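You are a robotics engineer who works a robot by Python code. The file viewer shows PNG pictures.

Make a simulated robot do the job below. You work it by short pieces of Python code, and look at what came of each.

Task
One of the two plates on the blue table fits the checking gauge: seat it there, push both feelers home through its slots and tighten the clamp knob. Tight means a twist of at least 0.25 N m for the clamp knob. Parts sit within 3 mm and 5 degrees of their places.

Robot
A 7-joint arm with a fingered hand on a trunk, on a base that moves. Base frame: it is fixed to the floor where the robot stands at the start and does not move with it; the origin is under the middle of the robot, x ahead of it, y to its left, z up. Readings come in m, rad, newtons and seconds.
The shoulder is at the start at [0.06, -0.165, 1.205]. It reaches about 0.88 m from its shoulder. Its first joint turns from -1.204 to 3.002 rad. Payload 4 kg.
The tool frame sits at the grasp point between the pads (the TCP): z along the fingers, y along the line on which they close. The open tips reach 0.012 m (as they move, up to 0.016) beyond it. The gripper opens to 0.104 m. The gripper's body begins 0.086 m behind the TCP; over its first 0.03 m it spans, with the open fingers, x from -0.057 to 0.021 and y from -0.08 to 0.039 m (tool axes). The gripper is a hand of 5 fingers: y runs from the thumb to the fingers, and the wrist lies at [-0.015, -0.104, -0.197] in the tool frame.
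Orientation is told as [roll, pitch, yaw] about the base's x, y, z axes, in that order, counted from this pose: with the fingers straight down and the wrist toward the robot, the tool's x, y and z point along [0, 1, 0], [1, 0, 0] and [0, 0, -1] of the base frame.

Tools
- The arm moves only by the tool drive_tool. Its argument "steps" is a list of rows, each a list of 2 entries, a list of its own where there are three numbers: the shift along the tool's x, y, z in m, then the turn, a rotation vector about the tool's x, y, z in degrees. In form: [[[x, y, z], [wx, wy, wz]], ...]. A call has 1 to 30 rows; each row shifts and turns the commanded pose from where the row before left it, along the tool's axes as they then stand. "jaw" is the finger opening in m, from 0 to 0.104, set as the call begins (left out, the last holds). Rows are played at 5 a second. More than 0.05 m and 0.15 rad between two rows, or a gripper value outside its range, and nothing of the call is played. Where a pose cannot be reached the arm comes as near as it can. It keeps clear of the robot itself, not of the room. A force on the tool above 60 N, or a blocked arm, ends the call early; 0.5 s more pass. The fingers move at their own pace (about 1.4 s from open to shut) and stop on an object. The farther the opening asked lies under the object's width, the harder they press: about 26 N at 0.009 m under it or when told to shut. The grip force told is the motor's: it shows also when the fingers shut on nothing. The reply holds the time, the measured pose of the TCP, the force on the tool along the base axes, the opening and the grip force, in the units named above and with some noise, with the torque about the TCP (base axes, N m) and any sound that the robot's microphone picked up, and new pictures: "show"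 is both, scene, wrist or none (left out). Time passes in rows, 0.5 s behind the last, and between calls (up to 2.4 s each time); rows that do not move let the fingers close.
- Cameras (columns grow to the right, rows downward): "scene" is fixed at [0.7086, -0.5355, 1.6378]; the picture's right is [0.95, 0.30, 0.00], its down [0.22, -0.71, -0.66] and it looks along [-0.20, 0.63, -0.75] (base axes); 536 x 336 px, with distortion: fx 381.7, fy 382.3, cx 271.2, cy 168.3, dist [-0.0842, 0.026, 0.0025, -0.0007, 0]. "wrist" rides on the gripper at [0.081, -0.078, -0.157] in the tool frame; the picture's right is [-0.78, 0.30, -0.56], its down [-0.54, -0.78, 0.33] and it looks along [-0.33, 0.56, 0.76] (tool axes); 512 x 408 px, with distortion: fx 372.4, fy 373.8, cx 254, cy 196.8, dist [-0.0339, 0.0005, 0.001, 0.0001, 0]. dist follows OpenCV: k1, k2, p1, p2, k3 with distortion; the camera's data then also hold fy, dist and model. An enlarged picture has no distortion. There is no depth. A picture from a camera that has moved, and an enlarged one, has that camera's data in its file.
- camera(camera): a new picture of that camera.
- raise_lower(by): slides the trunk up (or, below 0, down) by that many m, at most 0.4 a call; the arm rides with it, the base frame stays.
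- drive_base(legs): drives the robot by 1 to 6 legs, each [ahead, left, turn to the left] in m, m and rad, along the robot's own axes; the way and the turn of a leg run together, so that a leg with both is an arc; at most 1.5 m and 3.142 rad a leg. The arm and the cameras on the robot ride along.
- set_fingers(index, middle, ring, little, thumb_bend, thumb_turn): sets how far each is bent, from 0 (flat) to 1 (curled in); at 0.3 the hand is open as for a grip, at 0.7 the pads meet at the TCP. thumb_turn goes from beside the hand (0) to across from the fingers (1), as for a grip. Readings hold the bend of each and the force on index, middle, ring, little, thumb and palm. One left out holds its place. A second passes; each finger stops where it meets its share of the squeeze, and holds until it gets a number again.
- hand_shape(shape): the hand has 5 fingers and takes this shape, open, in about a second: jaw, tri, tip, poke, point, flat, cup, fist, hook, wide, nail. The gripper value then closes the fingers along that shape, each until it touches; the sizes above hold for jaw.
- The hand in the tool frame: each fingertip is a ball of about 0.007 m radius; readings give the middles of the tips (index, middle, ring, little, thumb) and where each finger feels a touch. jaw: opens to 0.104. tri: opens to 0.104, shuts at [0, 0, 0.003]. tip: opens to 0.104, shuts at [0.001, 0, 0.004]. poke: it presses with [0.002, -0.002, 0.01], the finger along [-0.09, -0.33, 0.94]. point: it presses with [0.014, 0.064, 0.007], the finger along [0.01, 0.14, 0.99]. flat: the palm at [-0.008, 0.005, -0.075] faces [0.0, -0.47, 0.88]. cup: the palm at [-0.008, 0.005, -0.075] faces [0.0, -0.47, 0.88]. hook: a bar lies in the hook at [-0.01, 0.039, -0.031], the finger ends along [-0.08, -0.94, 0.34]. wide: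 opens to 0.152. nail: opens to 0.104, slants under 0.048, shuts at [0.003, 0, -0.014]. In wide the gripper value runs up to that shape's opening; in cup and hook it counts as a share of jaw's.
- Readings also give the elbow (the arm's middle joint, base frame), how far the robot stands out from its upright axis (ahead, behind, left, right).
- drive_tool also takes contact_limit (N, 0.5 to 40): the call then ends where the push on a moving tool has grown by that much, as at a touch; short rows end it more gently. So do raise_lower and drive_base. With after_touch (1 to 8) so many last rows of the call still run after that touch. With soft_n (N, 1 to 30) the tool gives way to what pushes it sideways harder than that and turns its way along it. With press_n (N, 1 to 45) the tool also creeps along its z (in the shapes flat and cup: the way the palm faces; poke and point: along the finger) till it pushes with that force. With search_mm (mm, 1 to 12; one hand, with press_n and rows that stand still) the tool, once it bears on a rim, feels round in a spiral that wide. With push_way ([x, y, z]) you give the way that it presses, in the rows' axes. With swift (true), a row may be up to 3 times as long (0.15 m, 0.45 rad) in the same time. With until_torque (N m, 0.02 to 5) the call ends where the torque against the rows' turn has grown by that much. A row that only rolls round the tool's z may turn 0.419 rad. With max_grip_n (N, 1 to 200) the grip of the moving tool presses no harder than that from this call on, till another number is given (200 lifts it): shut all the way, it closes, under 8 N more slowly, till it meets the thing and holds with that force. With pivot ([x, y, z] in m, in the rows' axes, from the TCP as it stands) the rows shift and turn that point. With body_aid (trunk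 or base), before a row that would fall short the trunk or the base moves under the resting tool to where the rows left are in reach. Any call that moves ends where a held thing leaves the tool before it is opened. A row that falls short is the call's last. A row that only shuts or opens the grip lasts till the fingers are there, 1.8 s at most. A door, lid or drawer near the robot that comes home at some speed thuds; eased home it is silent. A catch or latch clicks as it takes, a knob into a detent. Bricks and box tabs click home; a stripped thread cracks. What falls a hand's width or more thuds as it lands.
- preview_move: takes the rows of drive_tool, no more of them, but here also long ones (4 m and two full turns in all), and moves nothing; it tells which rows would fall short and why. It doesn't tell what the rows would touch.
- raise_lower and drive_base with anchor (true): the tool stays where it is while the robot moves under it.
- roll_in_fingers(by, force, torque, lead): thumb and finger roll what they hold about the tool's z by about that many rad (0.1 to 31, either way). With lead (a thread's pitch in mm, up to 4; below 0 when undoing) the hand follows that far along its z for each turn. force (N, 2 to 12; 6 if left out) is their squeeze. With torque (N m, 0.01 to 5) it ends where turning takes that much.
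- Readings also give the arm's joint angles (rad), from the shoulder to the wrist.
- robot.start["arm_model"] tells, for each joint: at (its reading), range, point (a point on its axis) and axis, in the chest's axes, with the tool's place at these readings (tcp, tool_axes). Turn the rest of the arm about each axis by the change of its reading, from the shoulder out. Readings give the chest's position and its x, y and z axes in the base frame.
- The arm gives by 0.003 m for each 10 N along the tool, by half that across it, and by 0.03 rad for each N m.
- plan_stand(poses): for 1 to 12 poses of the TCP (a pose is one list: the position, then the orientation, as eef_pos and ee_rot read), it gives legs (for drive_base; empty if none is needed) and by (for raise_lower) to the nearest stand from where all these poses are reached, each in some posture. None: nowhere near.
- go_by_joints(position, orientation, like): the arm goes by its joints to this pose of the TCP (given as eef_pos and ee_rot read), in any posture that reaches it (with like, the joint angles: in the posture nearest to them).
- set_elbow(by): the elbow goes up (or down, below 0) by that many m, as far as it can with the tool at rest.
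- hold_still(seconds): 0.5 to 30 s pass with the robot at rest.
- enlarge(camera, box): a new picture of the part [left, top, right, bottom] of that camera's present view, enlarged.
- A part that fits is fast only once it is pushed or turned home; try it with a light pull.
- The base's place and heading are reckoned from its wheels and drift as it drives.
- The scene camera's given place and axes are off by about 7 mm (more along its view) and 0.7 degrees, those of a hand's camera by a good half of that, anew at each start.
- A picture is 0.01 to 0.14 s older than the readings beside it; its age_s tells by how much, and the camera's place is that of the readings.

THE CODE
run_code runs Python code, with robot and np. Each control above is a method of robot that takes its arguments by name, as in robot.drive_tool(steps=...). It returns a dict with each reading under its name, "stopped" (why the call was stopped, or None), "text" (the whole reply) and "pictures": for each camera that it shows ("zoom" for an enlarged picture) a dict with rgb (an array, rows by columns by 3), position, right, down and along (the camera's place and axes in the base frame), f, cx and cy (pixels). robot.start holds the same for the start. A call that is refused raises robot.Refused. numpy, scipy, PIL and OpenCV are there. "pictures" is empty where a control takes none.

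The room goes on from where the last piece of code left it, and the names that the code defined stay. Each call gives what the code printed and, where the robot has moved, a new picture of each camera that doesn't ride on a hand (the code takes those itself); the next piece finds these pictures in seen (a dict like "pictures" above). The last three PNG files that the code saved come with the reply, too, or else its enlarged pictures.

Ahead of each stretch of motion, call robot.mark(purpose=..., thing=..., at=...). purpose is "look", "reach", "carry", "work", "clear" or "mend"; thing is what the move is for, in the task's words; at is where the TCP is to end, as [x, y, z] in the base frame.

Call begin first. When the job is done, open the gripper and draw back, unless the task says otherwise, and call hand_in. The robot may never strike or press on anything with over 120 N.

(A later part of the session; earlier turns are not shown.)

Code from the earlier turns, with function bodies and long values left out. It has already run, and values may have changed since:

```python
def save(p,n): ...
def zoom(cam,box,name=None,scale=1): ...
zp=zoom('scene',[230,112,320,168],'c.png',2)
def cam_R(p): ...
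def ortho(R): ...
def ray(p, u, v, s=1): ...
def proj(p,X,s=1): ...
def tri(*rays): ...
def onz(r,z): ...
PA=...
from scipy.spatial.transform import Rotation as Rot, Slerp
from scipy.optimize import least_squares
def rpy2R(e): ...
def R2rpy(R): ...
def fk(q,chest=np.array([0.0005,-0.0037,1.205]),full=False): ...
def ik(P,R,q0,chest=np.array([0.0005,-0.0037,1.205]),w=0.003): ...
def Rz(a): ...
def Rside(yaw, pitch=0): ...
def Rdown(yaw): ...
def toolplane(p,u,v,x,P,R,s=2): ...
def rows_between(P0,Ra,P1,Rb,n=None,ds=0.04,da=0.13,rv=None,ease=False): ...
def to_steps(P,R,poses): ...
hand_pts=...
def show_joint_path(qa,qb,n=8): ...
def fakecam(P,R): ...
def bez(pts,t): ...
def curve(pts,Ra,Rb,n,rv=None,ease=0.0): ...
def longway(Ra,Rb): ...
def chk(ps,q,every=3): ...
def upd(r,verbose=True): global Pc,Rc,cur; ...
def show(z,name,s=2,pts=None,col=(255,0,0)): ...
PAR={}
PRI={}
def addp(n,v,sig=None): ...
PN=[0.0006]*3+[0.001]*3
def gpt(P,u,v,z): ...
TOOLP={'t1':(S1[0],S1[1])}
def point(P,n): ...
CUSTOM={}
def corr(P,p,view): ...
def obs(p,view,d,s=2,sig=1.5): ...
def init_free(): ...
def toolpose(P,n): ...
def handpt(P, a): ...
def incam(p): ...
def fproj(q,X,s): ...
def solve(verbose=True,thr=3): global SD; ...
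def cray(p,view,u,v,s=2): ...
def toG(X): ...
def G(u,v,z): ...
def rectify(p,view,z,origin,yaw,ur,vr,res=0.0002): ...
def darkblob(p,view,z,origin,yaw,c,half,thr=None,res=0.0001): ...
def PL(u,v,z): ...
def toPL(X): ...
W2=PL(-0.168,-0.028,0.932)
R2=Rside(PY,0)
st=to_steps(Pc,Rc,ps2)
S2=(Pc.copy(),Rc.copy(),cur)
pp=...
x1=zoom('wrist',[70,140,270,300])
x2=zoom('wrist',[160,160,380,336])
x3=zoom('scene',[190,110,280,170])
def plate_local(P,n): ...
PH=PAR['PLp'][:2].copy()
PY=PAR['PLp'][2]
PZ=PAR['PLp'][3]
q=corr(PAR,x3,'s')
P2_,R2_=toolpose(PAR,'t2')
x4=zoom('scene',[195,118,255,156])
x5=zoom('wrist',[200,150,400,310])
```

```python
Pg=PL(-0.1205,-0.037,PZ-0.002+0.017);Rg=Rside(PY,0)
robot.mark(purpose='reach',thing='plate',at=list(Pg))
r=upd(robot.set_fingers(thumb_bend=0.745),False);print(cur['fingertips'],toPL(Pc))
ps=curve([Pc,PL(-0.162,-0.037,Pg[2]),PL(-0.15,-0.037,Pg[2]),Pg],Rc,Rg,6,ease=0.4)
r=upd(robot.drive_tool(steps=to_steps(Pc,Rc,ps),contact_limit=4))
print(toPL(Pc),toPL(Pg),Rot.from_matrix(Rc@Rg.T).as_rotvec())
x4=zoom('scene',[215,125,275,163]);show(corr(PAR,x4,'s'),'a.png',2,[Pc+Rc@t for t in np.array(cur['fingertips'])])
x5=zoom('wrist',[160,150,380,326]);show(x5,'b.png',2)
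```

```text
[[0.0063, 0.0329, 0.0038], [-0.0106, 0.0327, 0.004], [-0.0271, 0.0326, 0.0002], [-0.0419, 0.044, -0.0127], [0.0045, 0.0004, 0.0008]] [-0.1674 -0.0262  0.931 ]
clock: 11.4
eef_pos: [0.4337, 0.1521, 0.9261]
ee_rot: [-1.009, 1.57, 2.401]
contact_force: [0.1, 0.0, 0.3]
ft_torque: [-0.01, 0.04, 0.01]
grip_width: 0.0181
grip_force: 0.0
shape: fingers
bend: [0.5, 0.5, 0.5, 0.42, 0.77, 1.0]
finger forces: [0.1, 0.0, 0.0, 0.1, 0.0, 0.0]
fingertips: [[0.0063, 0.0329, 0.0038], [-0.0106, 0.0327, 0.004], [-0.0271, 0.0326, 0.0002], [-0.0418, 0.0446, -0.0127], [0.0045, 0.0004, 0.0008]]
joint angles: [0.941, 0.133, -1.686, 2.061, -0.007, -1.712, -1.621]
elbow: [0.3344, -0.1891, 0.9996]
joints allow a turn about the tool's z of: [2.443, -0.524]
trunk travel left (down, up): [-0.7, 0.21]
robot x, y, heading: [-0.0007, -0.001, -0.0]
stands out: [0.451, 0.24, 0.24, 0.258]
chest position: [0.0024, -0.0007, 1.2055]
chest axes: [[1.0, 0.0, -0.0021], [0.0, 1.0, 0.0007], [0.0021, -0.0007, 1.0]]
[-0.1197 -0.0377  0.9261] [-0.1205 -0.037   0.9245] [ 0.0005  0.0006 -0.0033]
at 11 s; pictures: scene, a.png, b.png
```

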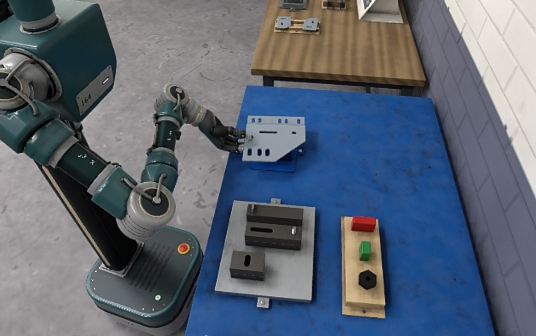

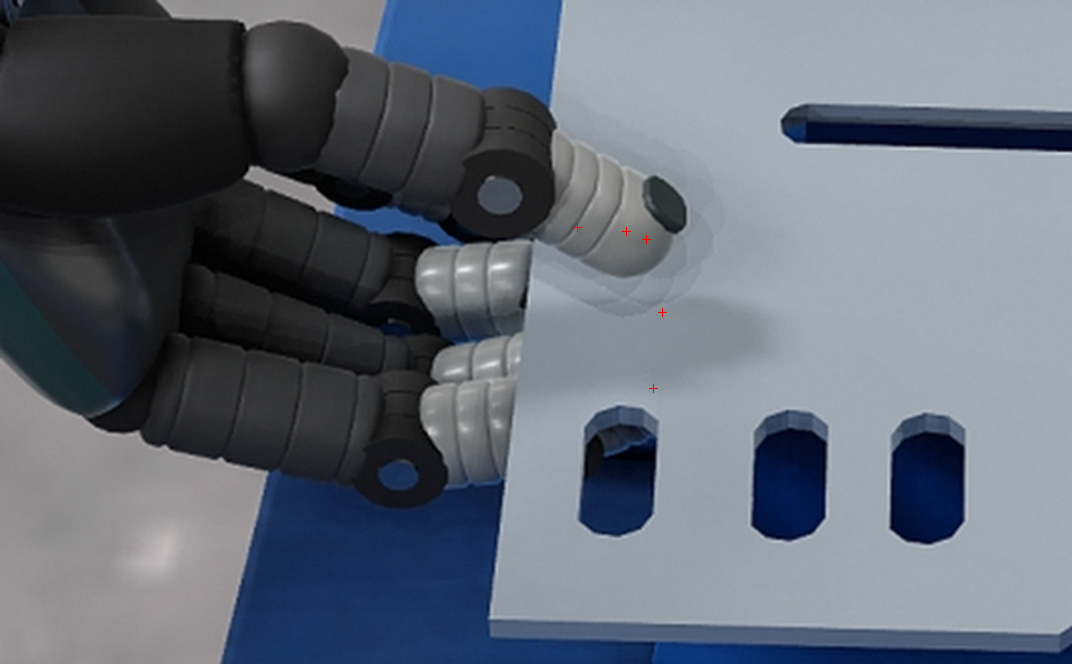

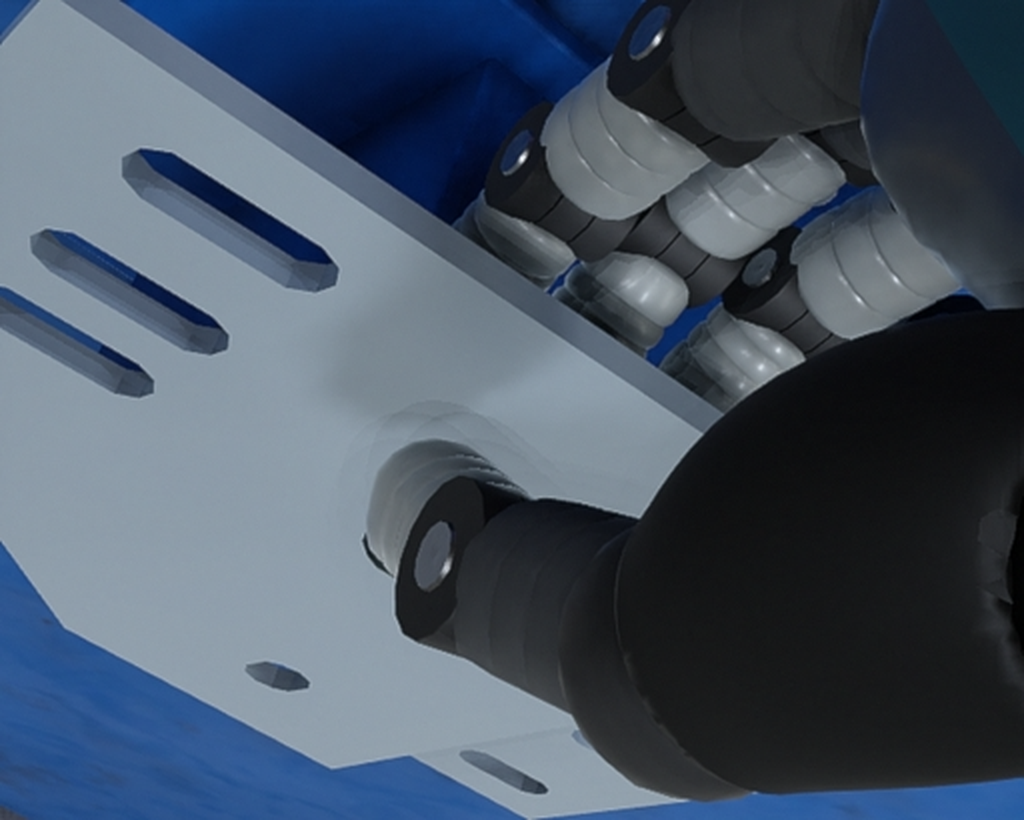

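```python
r=upd(robot.set_fingers(index=0.62,middle=0.62,ring=0.56,thumb_bend=0.88))
x4=zoom('scene',[222,112,312,168]);pp=[PL(-.1353,-.1093,PZ),PL(-.1353,.032,PZ),PL(0,0,PZ),PL(-.0497,-.1093,PZ),PL(.0309,.0807,PZ-.0106),PL(.0309,-.0299,PZ)]
show(corr(PAR,x4,'s'),'a.png',2,pp)
x5=zoom('wrist',[110,130,380,346]);show(corr(PAR,x5,'x'),'b.png',2,pp)
```

```text
clock: 12.5
eef_pos: [0.4339, 0.1529, 0.9255]
ee_rot: [0.544, 1.563, -2.327]
contact_force: [2.8, 0.7, 2.1]
mean force: [1.09, 0.64, 0.89]
ft_torque: [-0.26, 0.12, 0.0]
grip_width: 0.0035
grip_force: 18.1
shape: fingers
bend: [0.55, 0.55, 0.56, 0.42, 0.79, 1.0]
finger forces: [7.8, 6.7, 2.8, 0.0, 18.5, 0.0]
fingertips: [[0.0075, 0.0251, 0.005], [-0.0112, 0.0257, 0.0059], [-0.0281, 0.0259, -0.0003], [-0.0426, 0.0464, -0.0141], [0.006, 0.0124, -0.0079]]
touch: [[0.0076, 0.0202, 0.0053], [-0.012, 0.0213, 0.0063], [-0.0284, 0.0214, -0.0002], -, [0.0062, 0.0173, -0.0068]]
joint angles: [0.942, 0.131, -1.684, 2.059, 0.002, -1.716, -1.627]
elbow: [0.3347, -0.1871, 1.0041]
trunk travel left (down, up): [-0.7, 0.21]
robot x, y, heading: [-0.0007, -0.001, -0.0]
stands out: [0.452, 0.24, 0.24, 0.257]
chest position: [0.0035, -0.0001, 1.2045]
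chest axes: [[1.0, 0.0001, -0.0023], [-0.0001, 1.0, 0.0004], [0.0023, -0.0004, 1.0]]
at 13 s; pictures: scene, a.png, b.png
```

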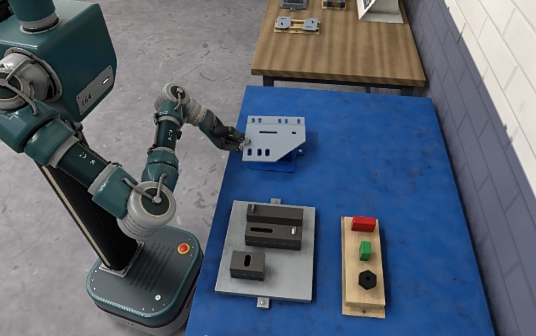

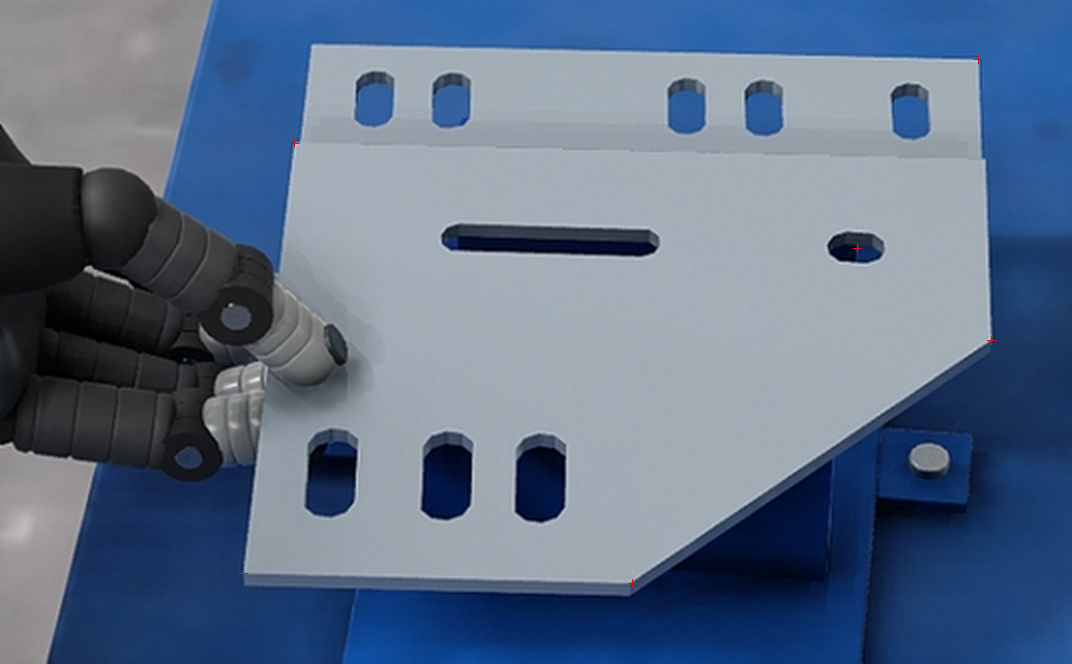

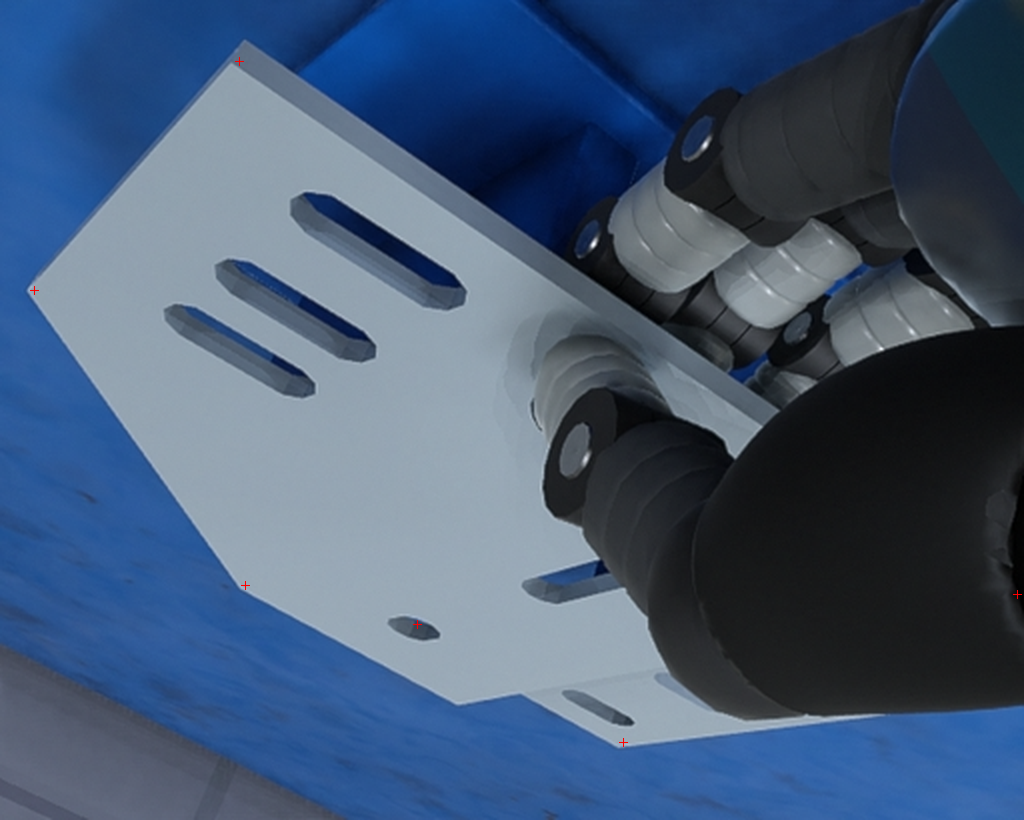

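```python
robot.mark(purpose='carry',thing='plate',at=list(G(-0.12,-0.037,0.93)))
ps=curve([Pc,Pc+[0,0,0.012]],Rc,Rc,4)
r=upd(robot.drive_tool(steps=to_steps(Pc,Rc,ps)))
x4=zoom('scene',[222,106,312,168]);pp=[p+[0,0,0.012] for p in pp]
show(corr(PAR,x4,'s'),'a.png',2,pp)
x5=zoom('wrist',[110,130,380,346]);show(corr(PAR,x5,'x'),'b.png',2,pp)
```

```text
clock: 14.4
eef_pos: [0.4329, 0.1527, 0.9368]
ee_rot: [2.236, 1.567, -0.632]
contact_force: [0.5, 0.4, -5.7]
ft_torque: [-0.34, 0.22, 0.03]
grip_width: 0.0046
grip_force: 20.8
shape: fingers
bend: [0.53, 0.54, 0.55, 0.41, 0.78, 1.0]
finger forces: [10.6, 9.1, 4.3, 0.0, 17.4, 0.0]
fingertips: [[0.0075, 0.027, 0.0064], [-0.0107, 0.0271, 0.0058], [-0.0275, 0.0271, 0.0001], [-0.0426, 0.0464, -0.0141], [0.0067, 0.0137, -0.0084]]
touch: [[0.0064, 0.0227, 0.0067], [-0.0111, 0.0237, 0.0063], [-0.0288, 0.0214, 0.0016], -, [0.006, 0.0177, -0.0079]]
joint angles: [0.956, 0.129, -1.67, 2.084, 0.01, -1.735, -1.635]
elbow: [0.3357, -0.1912, 1.0064]
joints allow a turn about the tool's z of: [2.618, -0.873]
trunk travel left (down, up): [-0.7, 0.21]
robot x, y, heading: [-0.0007, -0.001, -0.0]
stands out: [0.453, 0.24, 0.24, 0.256]
chest position: [0.0039, -0.0001, 1.2045]
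chest axes: [[1.0, 0.0, -0.0028], [0.0, 1.0, 0.0004], [0.0028, -0.0004, 1.0]]
at 14 s; pictures: scene, a.png, b.png
```

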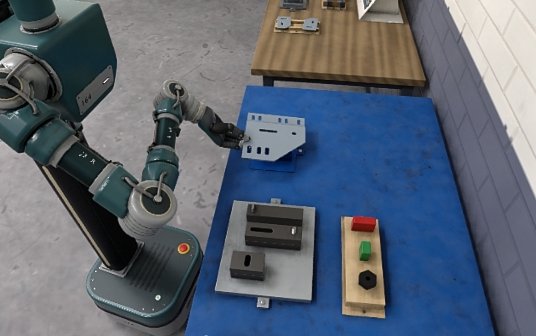

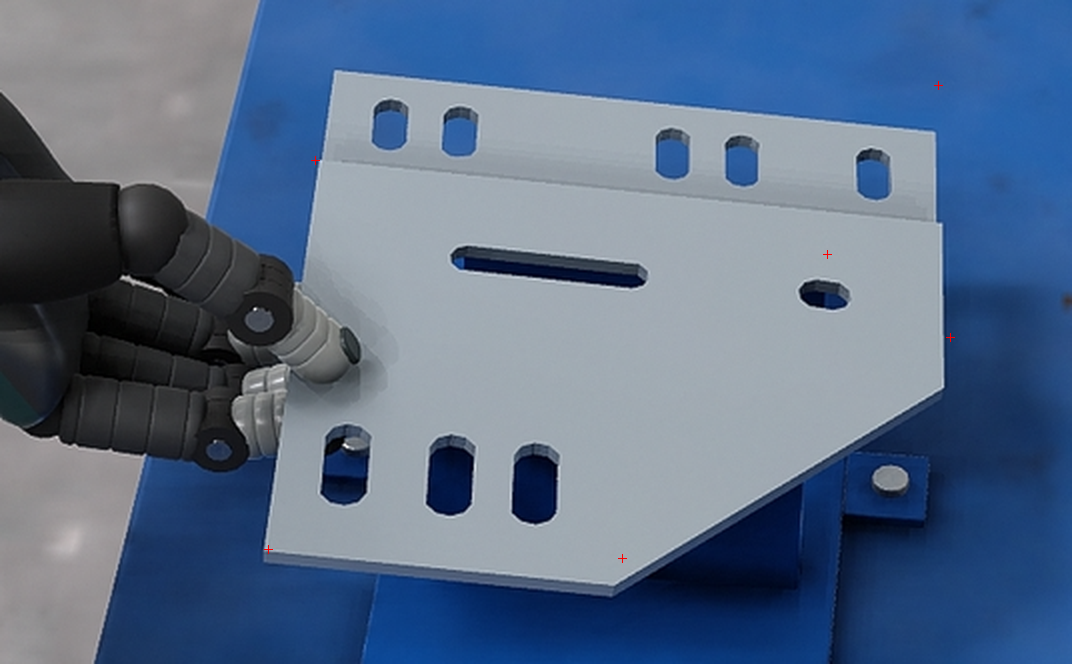

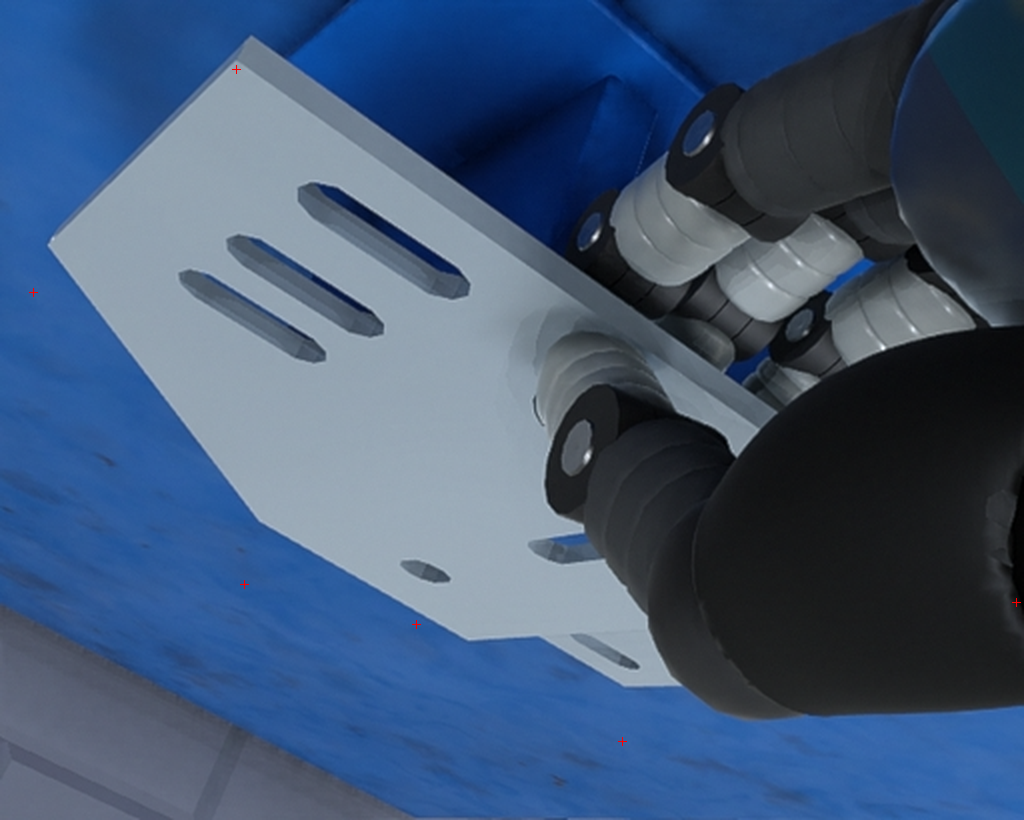

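```python
r=upd(robot.set_fingers(index=0.66,middle=0.66,thumb_bend=0.92))
x4=zoom('scene',[222,106,312,168])
show(corr(PAR,x4,'s'),'a.png',2,pp)
x5=zoom('wrist',[110,130,380,346]);show(corr(PAR,x5,'x'),'b.png',2,pp)
```

```text
clock: 15.3
eef_pos: [0.4328, 0.1522, 0.9368]
ee_rot: [3.0, 1.567, 0.131]
contact_force: [-0.8, 0.3, -5.4]
mean force: [-0.43, 0.2, -6.24]
ft_torque: [-0.25, 0.2, 0.0]
grip_width: 0.0049
grip_force: 15.3
shape: fingers
bend: [0.53, 0.53, 0.56, 0.41, 0.8, 1.0]
finger forces: [6.8, 7.6, 4.3, 0.0, 12.6, 0.0]
fingertips: [[0.006, 0.0267, 0.0053], [-0.0106, 0.027, 0.0072], [-0.0285, 0.0262, -0.0002], [-0.0426, 0.0464, -0.0141], [0.0064, 0.0126, -0.0066]]
touch: [[0.0054, 0.0217, 0.0079], [-0.0102, 0.022, 0.0064], [-0.0264, 0.0214, 0.0013], -, [0.0056, 0.0171, -0.0077]]
joint angles: [0.956, 0.131, -1.672, 2.084, 0.007, -1.733, -1.632]
elbow: [0.3349, -0.1874, 1.0081]
trunk travel left (down, up): [-0.7, 0.21]
robot x, y, heading: [-0.0007, -0.001, -0.0]
stands out: [0.453, 0.24, 0.24, 0.257]
chest position: [0.0037, -0.0002, 1.2045]
chest axes: [[1.0, 0.0, -0.0026], [0.0, 1.0, 0.0005], [0.0026, -0.0005, 1.0]]
at 15 s; pictures: scene, a.png, b.png
```

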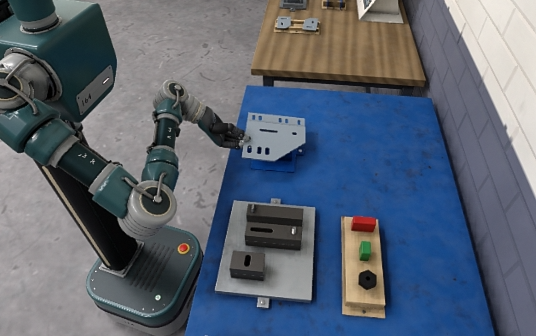

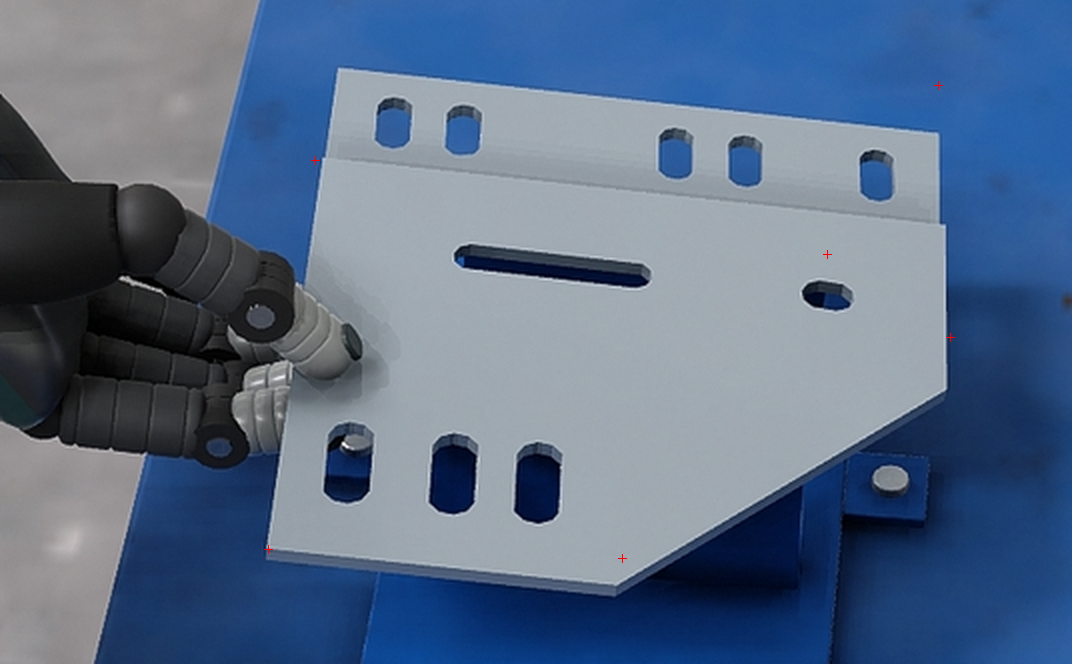

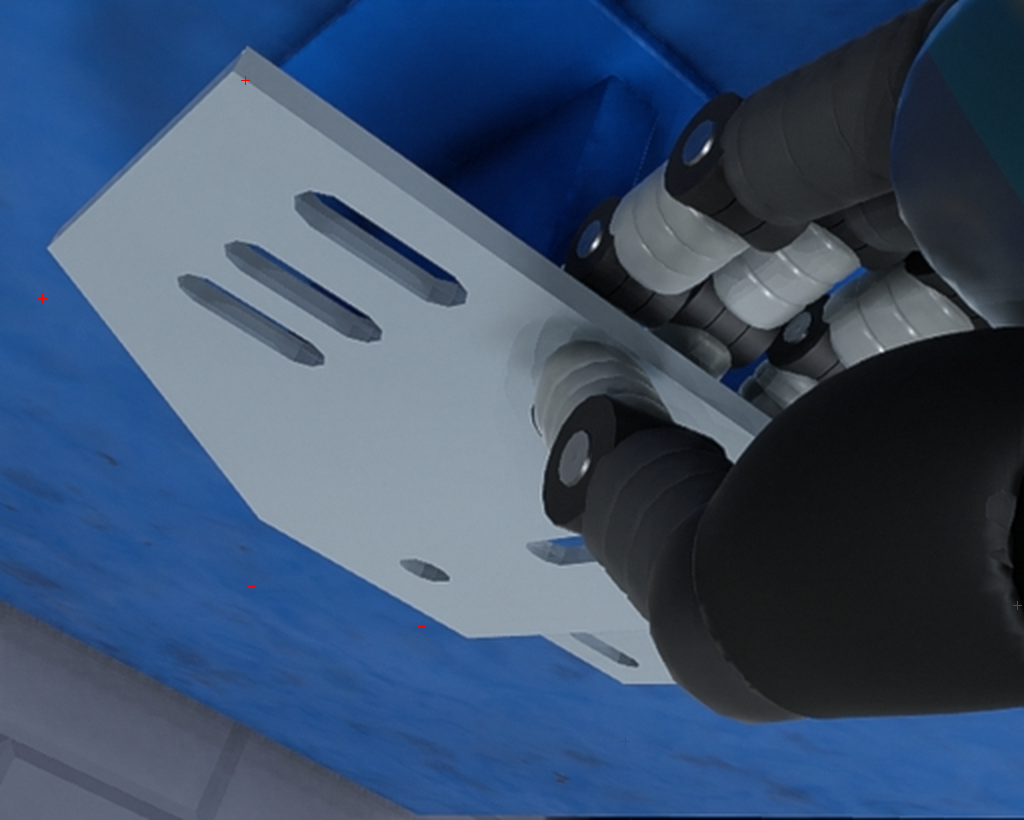

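```python
Pg=PL(-0.094,-0.0195,0.9255)
robot.mark(purpose='mend',thing='plate',at=list(Pg))
ps=curve([Pc,Pc+[0,0,-0.012]],Rc,Rc,3)
r=upd(robot.drive_tool(steps=to_steps(Pc,Rc,ps)),False);print(cur['finger forces'],cur['contact_force'])
r=upd(robot.set_fingers(index=0.5,middle=0.5,ring=0.5,little=0.5,thumb_bend=0.745))
print(toPL(Pc))
pp=[PL(-.1353,-.1093,PZ),PL(-.1353,.032,PZ),PL(0,0,PZ),PL(-.0497,-.1093,PZ),PL(.0309,.0807,PZ-.0106),PL(.0309,-.0299,PZ)]
x4=zoom('scene',[222,106,312,168]);show(corr(PAR,x4,'s'),'a.png',2,pp)
x5=zoom('wrist',[110,130,380,346]);show(corr(PAR,x5,'x'),'b.png',2,pp)
```

```text
[5.7, 6.3, 4.2, 0.1, 13.4, 0.0] [1.1, -0.8, -2.2]
clock: 17.5
eef_pos: [0.4326, 0.1522, 0.9251]
ee_rot: [-2.035, 1.565, 1.379]
contact_force: [0.6, 0.2, -0.4]
mean force: [0.42, 0.01, -0.28]
ft_torque: [0.01, -0.03, 0.01]
grip_width: 0.0189
grip_force: 0.0
shape: fingers
bend: [0.5, 0.5, 0.5, 0.46, 0.76, 1.0]
finger forces: [0.1, 0.1, 0.0, 0.0, 0.1, 0.0]
fingertips: [[0.0057, 0.033, 0.0041], [-0.0114, 0.0322, 0.0042], [-0.0273, 0.0341, -0.0005], [-0.0437, 0.041, -0.0123], [0.0031, -0.0003, 0.0003]]
joint angles: [0.941, 0.136, -1.689, 2.061, -0.012, -1.705, -1.618]
elbow: [0.3323, -0.1896, 1.002]
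trunk travel left (down, up): [-0.7, 0.21]
robot x, y, heading: [-0.0007, -0.001, -0.0]
stands out: [0.451, 0.24, 0.24, 0.259]
chest position: [0.0031, -0.0005, 1.2045]
chest axes: [[1.0, 0.0, -0.0021], [0.0, 1.0, 0.0008], [0.0021, -0.0008, 1.0]]
[-0.1207 -0.0373  0.9251]
at 18 s; pictures: scene, a.png, b.png
```

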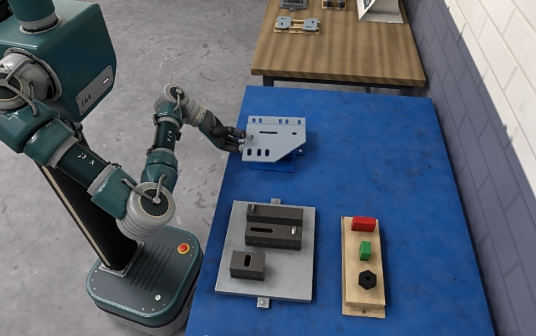

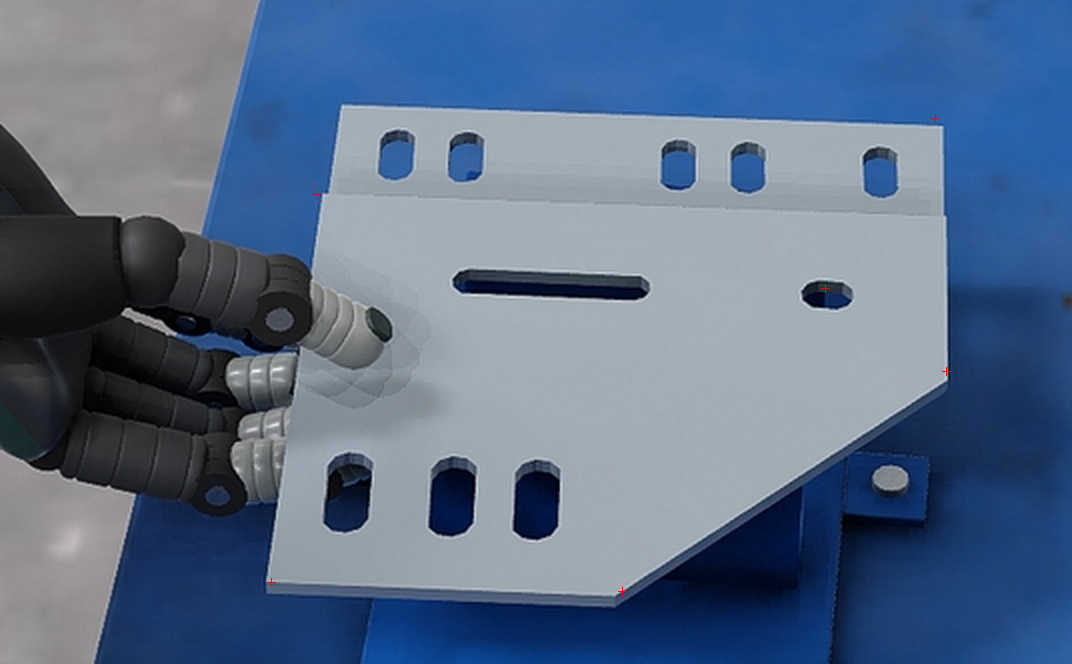

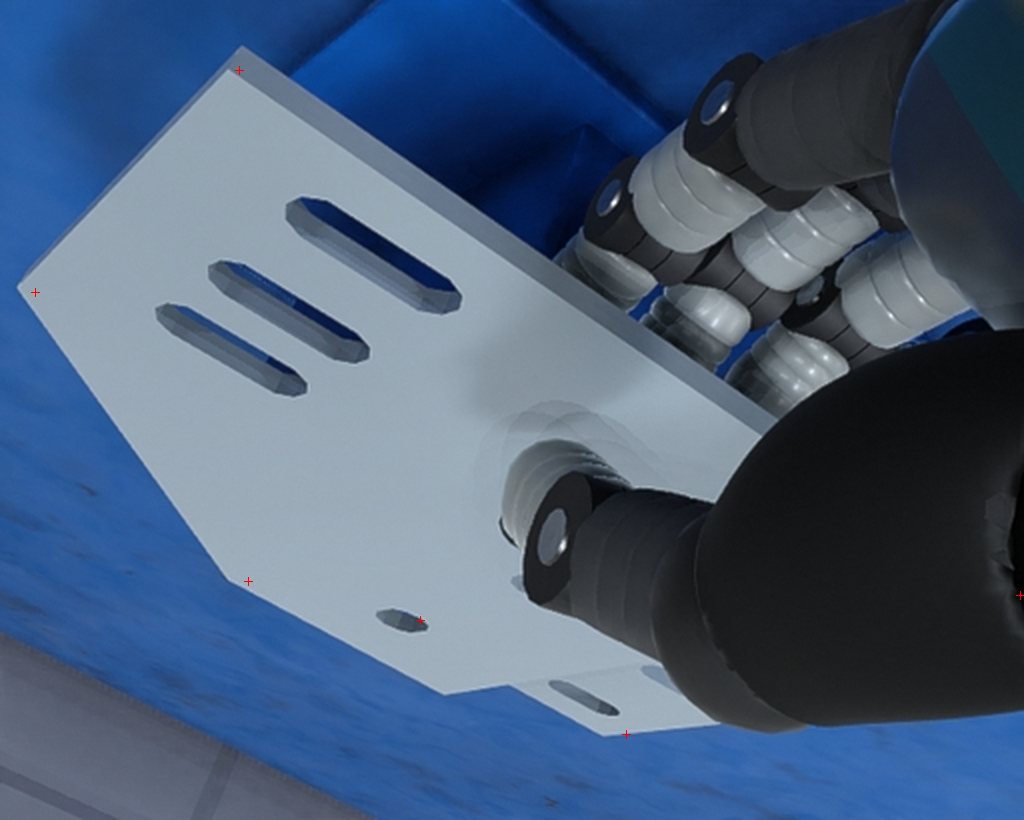

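```python
q=corr(PAR,x3,'s');P2_,R2_=toolpose(PAR,'t2')
print('little pip',toolplane(q,355,236,-0.037,P2_,R2_),'dip',toolplane(q,430,246,-0.036,P2_,R2_),'prox',toolplane(q,270,190,-0.047,P2_,R2_))
print('ring prox',toolplane(q,260,250,-0.029,P2_,R2_),'index prox',toolplane(q,225,362,0.007,P2_,R2_))
```

```text
little pip [-0.037   0.0313 -0.047 ] dip [-0.036   0.0331 -0.0276] prox [-0.047   0.0254 -0.0698]
ring prox [-0.029   0.0298 -0.0702] index prox [ 0.007   0.0349 -0.0742]
at 18 s; pictures: none, as the robot has not moved
```

```python
Pg=PL(-0.093,-0.019,0.9255);Rg=Rside(PY-0.5,0)
ps=curve([Pc,PL(-0.123,-0.019,0.9255),PL(-0.118,-0.018,0.9255),Pg],Rc,Rg,6,ease=0.3)
r=upd(robot.drive_tool(steps=to_steps(Pc,Rc,ps),contact_limit=4),False);print(cur['stopped'],toPL(Pc),cur['contact_force'],cur['finger forces'])
if cur['stopped'] is None and max(cur['finger forces'])<1:
    r=upd(robot.set_fingers(index=0.62,middle=0.6,ring=0.555,thumb_bend=0.88))
x4=zoom('scene',[222,106,312,168]);show(corr(PAR,x4,'s'),'a.png',2,pp)
x5=zoom('wrist',[60,110,380,366]);show(corr(PAR,x5,'x'),'b.png',2,pp)
```

```text
None [-0.0917 -0.0202  0.9263] [0.5, 0.0, 0.5] [0.0, 0.1, 0.0, 0.0, 0.0, 0.0]
clock: 20.7
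eef_pos: [0.4576, 0.1769, 0.9265]
ee_rot: [1.147, 1.563, -1.728]
contact_force: [0.2, 1.5, 3.2]
mean force: [0.6, 0.73, 1.65]
ft_torque: [-0.24, 0.21, 0.04]
grip_width: 0.0038
grip_force: 19.5
shape: fingers
bend: [0.54, 0.54, 0.54, 0.5, 0.79, 1.0]
finger forces: [7.9, 8.7, 0.7, 0.1, 20.4, 0.0]
fingertips: [[0.0064, 0.0267, 0.0046], [-0.0099, 0.0257, 0.0063], [-0.0274, 0.0274, 0.0014], [-0.0416, 0.0361, -0.0122], [0.0053, 0.0135, -0.0077]]
touch: [[0.0071, 0.0215, 0.0057], [-0.0106, 0.0219, 0.0063], [-0.0274, 0.0224, 0.0008], -, [0.0053, 0.0174, -0.0083]]
joint angles: [0.96, 0.07, -1.653, 1.948, 0.03, -1.667, -1.646]
elbow: [0.3387, -0.1682, 1.0065]
trunk travel left (down, up): [-0.7, 0.21]
robot x, y, heading: [-0.0007, -0.001, -0.0]
stands out: [0.474, 0.24, 0.24, 0.24]
chest position: [0.0031, -0.0, 1.2046]
chest axes: [[1.0, 0.0001, -0.0021], [-0.0001, 1.0, 0.0004], [0.0021, -0.0004, 1.0]]
at 21 s; pictures: scene, a.png, b.png
```

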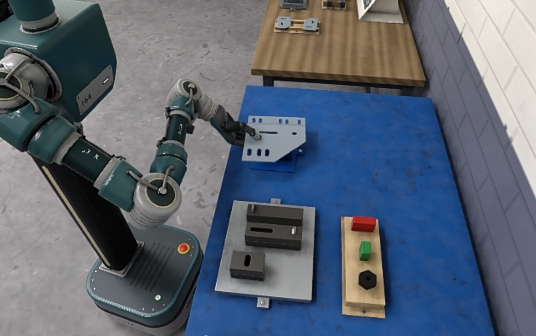

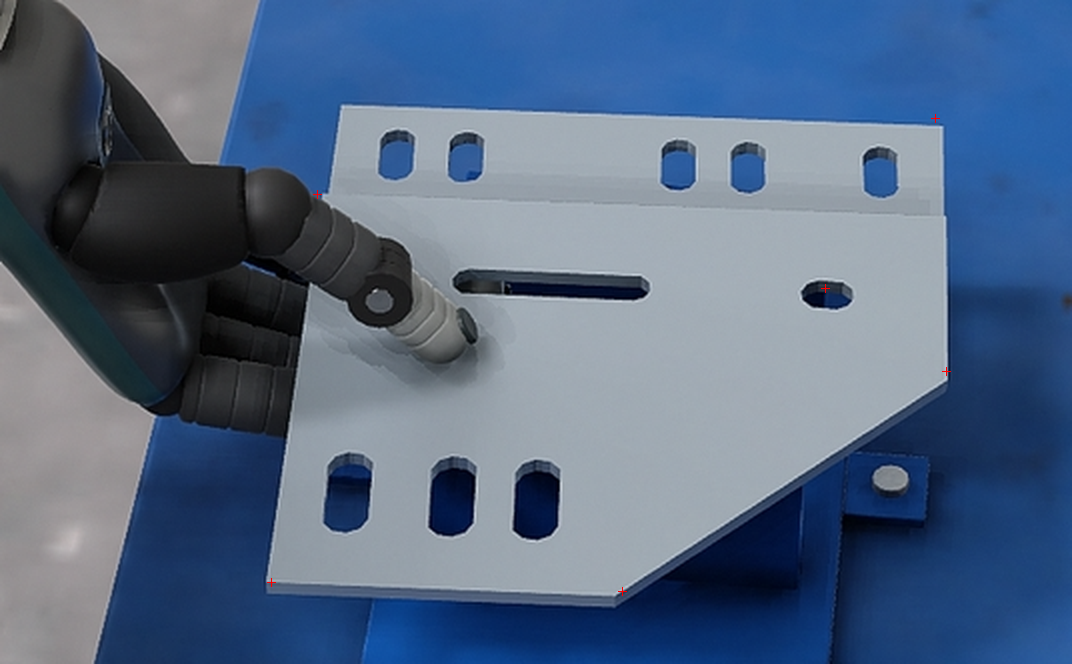

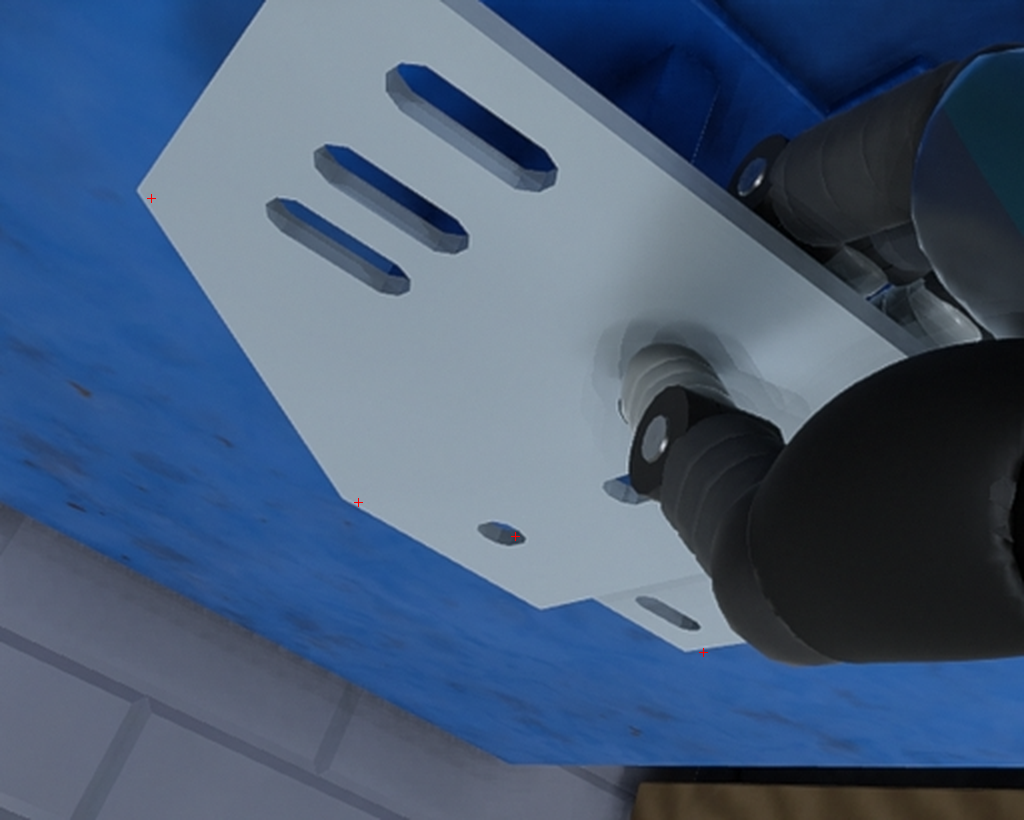

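```python
robot.mark(purpose='carry',thing='plate',at=list(G(-0.09,-0.02,0.955)))
ps=curve([Pc,Pc+[0,0,0.03]],Rc,Rc,5,ease=0.5)
r=upd(robot.drive_tool(steps=to_steps(Pc,Rc,ps)))
x4=zoom('scene',[222,100,312,162]);show(corr(PAR,x4,'s'),'a.png',2,[p+[0,0,0.03] for p in pp])
x5=zoom('wrist',[50,70,380,334]);show(corr(PAR,x5,'x'),'b.png',2,[p+[0,0,0.03] for p in pp])
```

```text
clock: 22.1
eef_pos: [0.4564, 0.1768, 0.9552]
ee_rot: [0.656, 1.56, -2.221]
contact_force: [0.1, -0.5, -8.4]
ft_torque: [-0.2, 0.28, 0.01]
grip_width: 0.0072
grip_force: 19.3
shape: fingers
bend: [0.5, 0.53, 0.56, 0.5, 0.82, 1.0]
finger forces: [12.5, 9.3, 1.3, 0.1, 14.6, 0.1]
fingertips: [[0.0065, 0.0329, 0.0053], [-0.0116, 0.0274, 0.0055], [-0.0273, 0.0258, -0.0014], [-0.0416, 0.0361, -0.0122], [0.0059, 0.0187, -0.0125]]
touch: [[0.0066, 0.0281, 0.0052], [-0.0101, 0.024, 0.0055], [-0.0264, 0.0206, -0.0005], -, [0.0055, 0.0237, -0.0121]]
joint angles: [0.993, 0.058, -1.606, 1.993, 0.08, -1.726, -1.674]
elbow: [0.3453, -0.1662, 1.0164]
joints allow a turn about the tool's z of: [2.618, -0.524]
trunk travel left (down, up): [-0.7, 0.21]
robot x, y, heading: [-0.0007, -0.001, -0.0]
stands out: [0.474, 0.24, 0.24, 0.24]
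chest position: [0.0039, 0.0003, 1.2053]
chest axes: [[1.0, -0.0001, -0.0031], [0.0001, 1.0, 0.0001], [0.0031, -0.0001, 1.0]]
at 22 s; pictures: scene, a.png, b.png
```

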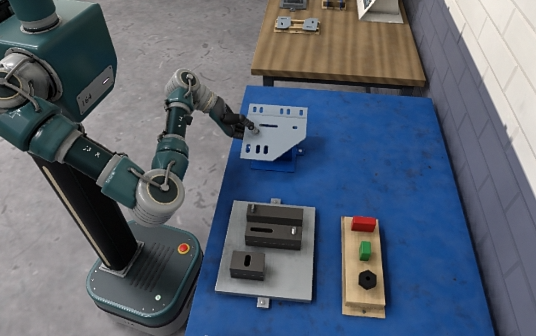

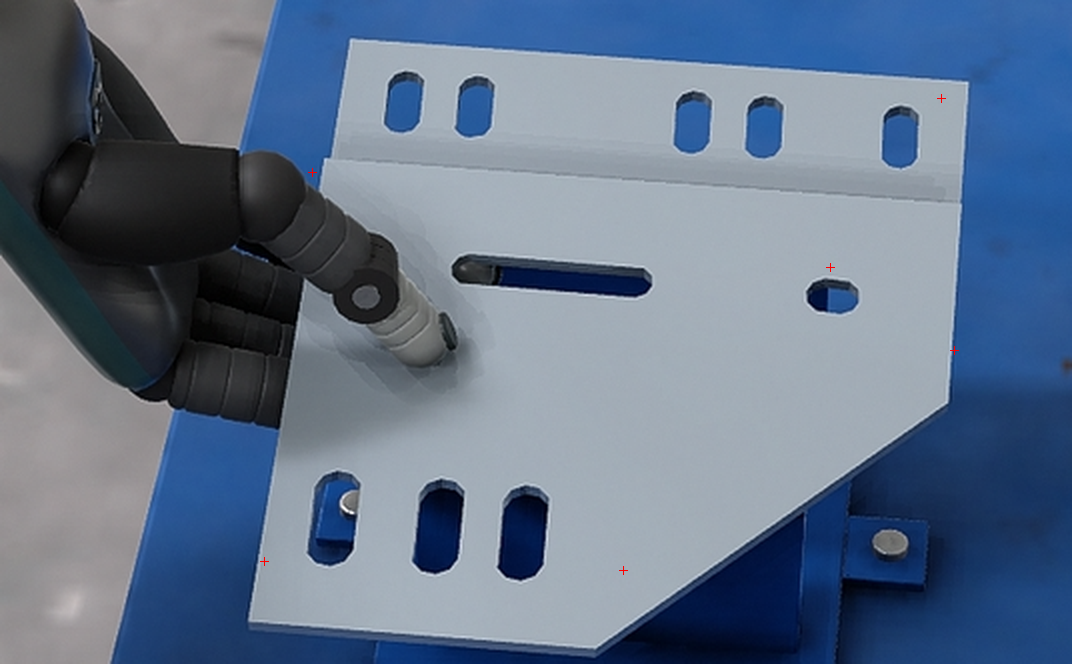

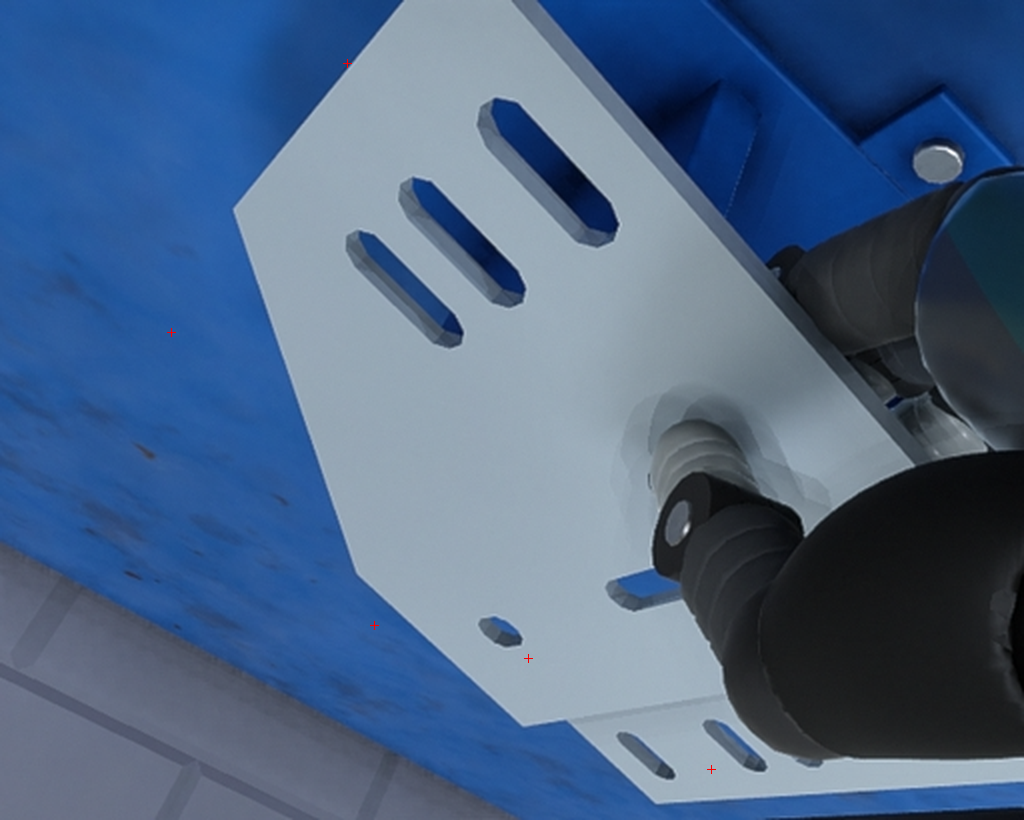

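```python
def plate_pose(obsl,X0,Rr0):
    def f(x):
        R=Rot.from_rotvec(x[3:6]).as_matrix()@Rr0;out=[]
        for p,view,d in obsl:
            q=corr(PAR,p,view)
            if view!='s':
                q=dict(q);q['position']=q['position']+x[6:9];Rq=cam_R(q)@Rot.from_rotvec(x[9:12]).as_matrix().T;q.update(right=Rq[0],down=Rq[1],along=Rq[2])
            for n,uv in d.items(): out.append((fproj(q,x[:3]+R@plate_local(PAR,n),2)-uv)/1.5)
        out.append(x[6:9]/0.0007);out.append(x[9:12]/0.001)
        return np.concatenate(out)
    s=least_squares(f,np.r_[X0,np.zeros(9)],x_scale=[1e-3]*12)
    R=Rot.from_rotvec(s.x[3:6]).as_matrix()@Rr0
    print('rms',np.sqrt((s.fun**2).mean()),'hole',s.x[:3],'roll,pitch,yaw',Rot.from_matrix(R).as_euler('xyz',degrees=True),'cam shift',s.x[6:9])
    return s.x[:3],R
Xh,Rp=plate_pose([(x4,'s',{'c_xm':(248,622),'ch2':(597,649),'ch1':(948,402),'st_xm':(325,158),'st_xp':(961,203),'c_fl_xm':(351,39),'c_fl_xp':(968,82),'hole':(832,296),'s2':(439,526),'f2':(475,106)}),
 (x5,'x',{'ch2':(233,209),'ch1':(356,572),'st_xp':(526,726),'hole':(500,632),'s1':(548,172),'s2':(462,242),'s3':(404,289),'c_fl_xp':(656,803)})],PL(0,0,0.93),Rz(PY))
for n in ('c_xm','ch2','ch1','c_fl_xm','c_fl_xp'): print(n,Xh+Rp@plate_local(PAR,n))
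print('in tool',Rc.T@(Xh-Pc),Rc.T@Rp)
```

```text
rms 0.583150582210148 hole [0.5421 0.2126 0.937 ] roll,pitch,yaw [12.0527  0.4746 11.9171] cam shift [0.0001 0.0006 0.0001]
c_xm [0.4315 0.0801 0.9153]
ch2 [0.5153 0.0978 0.9146]
ch1 [0.5783 0.1904 0.9305]
c_fl_xm [0.393  0.2641 0.9446]
c_fl_xp [0.5556 0.2984 0.9432]
in tool [-0.0123  0.0173  0.0922] [[ 0.0565 -0.9749  0.2154]
 [ 0.0001 -0.2157 -0.9765]
 [ 0.9984  0.0552 -0.0121]]
at 22 s; pictures: none, as the robot has not moved
```

```python
REL=(Rp.T@(Pc-Xh),Rp.T@Rc)   # tool in plate frame
def tool_from_plate(X,R): return X+R@REL[0],R@REL[1]
def Rplate(yaw,pitch,roll=0): return Rot.from_euler('xyz',[roll,pitch,yaw],degrees=True).as_matrix()
GY=PAR['G'][2]
Xe=G(0,0,0.953);Re=Rplate(GY,13)
pl=curve([Xh,Xh+[0.012,-0.03,0.045],G(0,0.08,0.985),Xe],Rp,Re,18,ease=0.7)
ps=[tool_from_plate(*p) for p in pl]
hp=hand_pts.copy();hand_pts=np.array([[0.006,0.047,-0.01],[-0.011,0.05,-0.012],[-0.028,0.047,-0.014],[-0.042,0.043,-0.012],[-0.011,0.057,-0.035],[0.006,0.052,-0.036]])
chk(ps,np.array(cur['joint angles']),2)
print([round(min((X+R@plate_local(PAR,n))[2] for n in ('c_xm','ch2','ch1','c_fl_xm','c_fl_xp'))-0.004,3) for X,R in pl])
st=to_steps(Pc,Rc,ps);print(np.array([np.linalg.norm(s[0]) for s in st]));print(robot.preview_move(steps=st)['text'])
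```

```text
1 [ 1.0106  0.0769 -1.5772  2.0099  0.1207 -1.7302 -1.6985] 0.0 elbow [ 0.3479 -0.1713  1.0248] low [0.4215 0.1704 0.9075]
    3 [ 1.0371  0.1212 -1.5385  2.0575  0.1802 -1.7508 -1.7358] 0.0 elbow [ 0.3525 -0.1863  1.0335] low [0.4268 0.1511 0.921 ]
    5 [ 1.0679  0.2133 -1.4886  2.1282  0.2588 -1.7564 -1.7862] 0.0 elbow [ 0.3551 -0.2175  1.0453] low [0.4363 0.1161 0.9351]
    7 [ 1.0964  0.3561 -1.4335  2.2048  0.3505 -1.7279 -1.8516] 0.0 elbow [ 0.3503 -0.2649  1.0599] low [0.4493 0.0667 0.9465]
    9 [ 1.1173  0.5309 -1.3816  2.2618  0.4455 -1.657  -1.9348] 0.0 elbow [ 0.3336 -0.3201  1.0769] low [0.464  0.0094 0.9533]
    11 [ 1.1288  0.701  -1.3431  2.2836  0.5302 -1.5604 -2.03  ] 0.0 elbow [ 0.3076 -0.3693  1.0941] low [ 0.4778 -0.0458  0.9551]
    13 [ 1.1327  0.8313 -1.3229  2.2762  0.5935 -1.4707 -2.1196] 0.0 elbow [ 0.282  -0.4029  1.1078] low [ 0.4885 -0.0906  0.953 ]
    15 [ 1.1323  0.9099 -1.3168  2.2586  0.6316 -1.4102 -2.1856] 0.0 elbow [ 0.2643 -0.4213  1.1161] low [ 0.4952 -0.1204  0.9489]
    17 [ 1.1309  0.9452 -1.3168  2.2457  0.6485 -1.3812 -2.2203] 0.0 elbow [ 0.2559 -0.429   1.1198] low [ 0.4983 -0.1353  0.9456]
[np.float64(0.914), np.float64(0.92), np.float64(0.926), np.float64(0.934), np.float64(0.941), np.float64(0.948), np.float64(0.955), np.float64(0.96), np.float64(0.963), np.float64(0.963), np.float64(0.96), np.float64(0.957), np.float64(0.952), np.float64(0.948), np.float64(0.943), np.float64(0.938), np.float64(0.934), np.float64(0.932)]
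[0.0043 0.0069 0.0098 0.0131 0.0168 0.0205 0.0239 0.0267 0.0285 0.0292 0.0286 0.0268 0.0241 0.0207 0.0169 0.013  0.0093 0.0058]
every row is in reach
fingertips at the last pose, as now bent (base frame): [[0.544, -0.135, 0.963], [0.541, -0.118, 0.963], [0.53, -0.103, 0.963], [0.513, -0.095, 0.953], [0.53, -0.136, 0.979]]
at 22 s; pictures: scene
```

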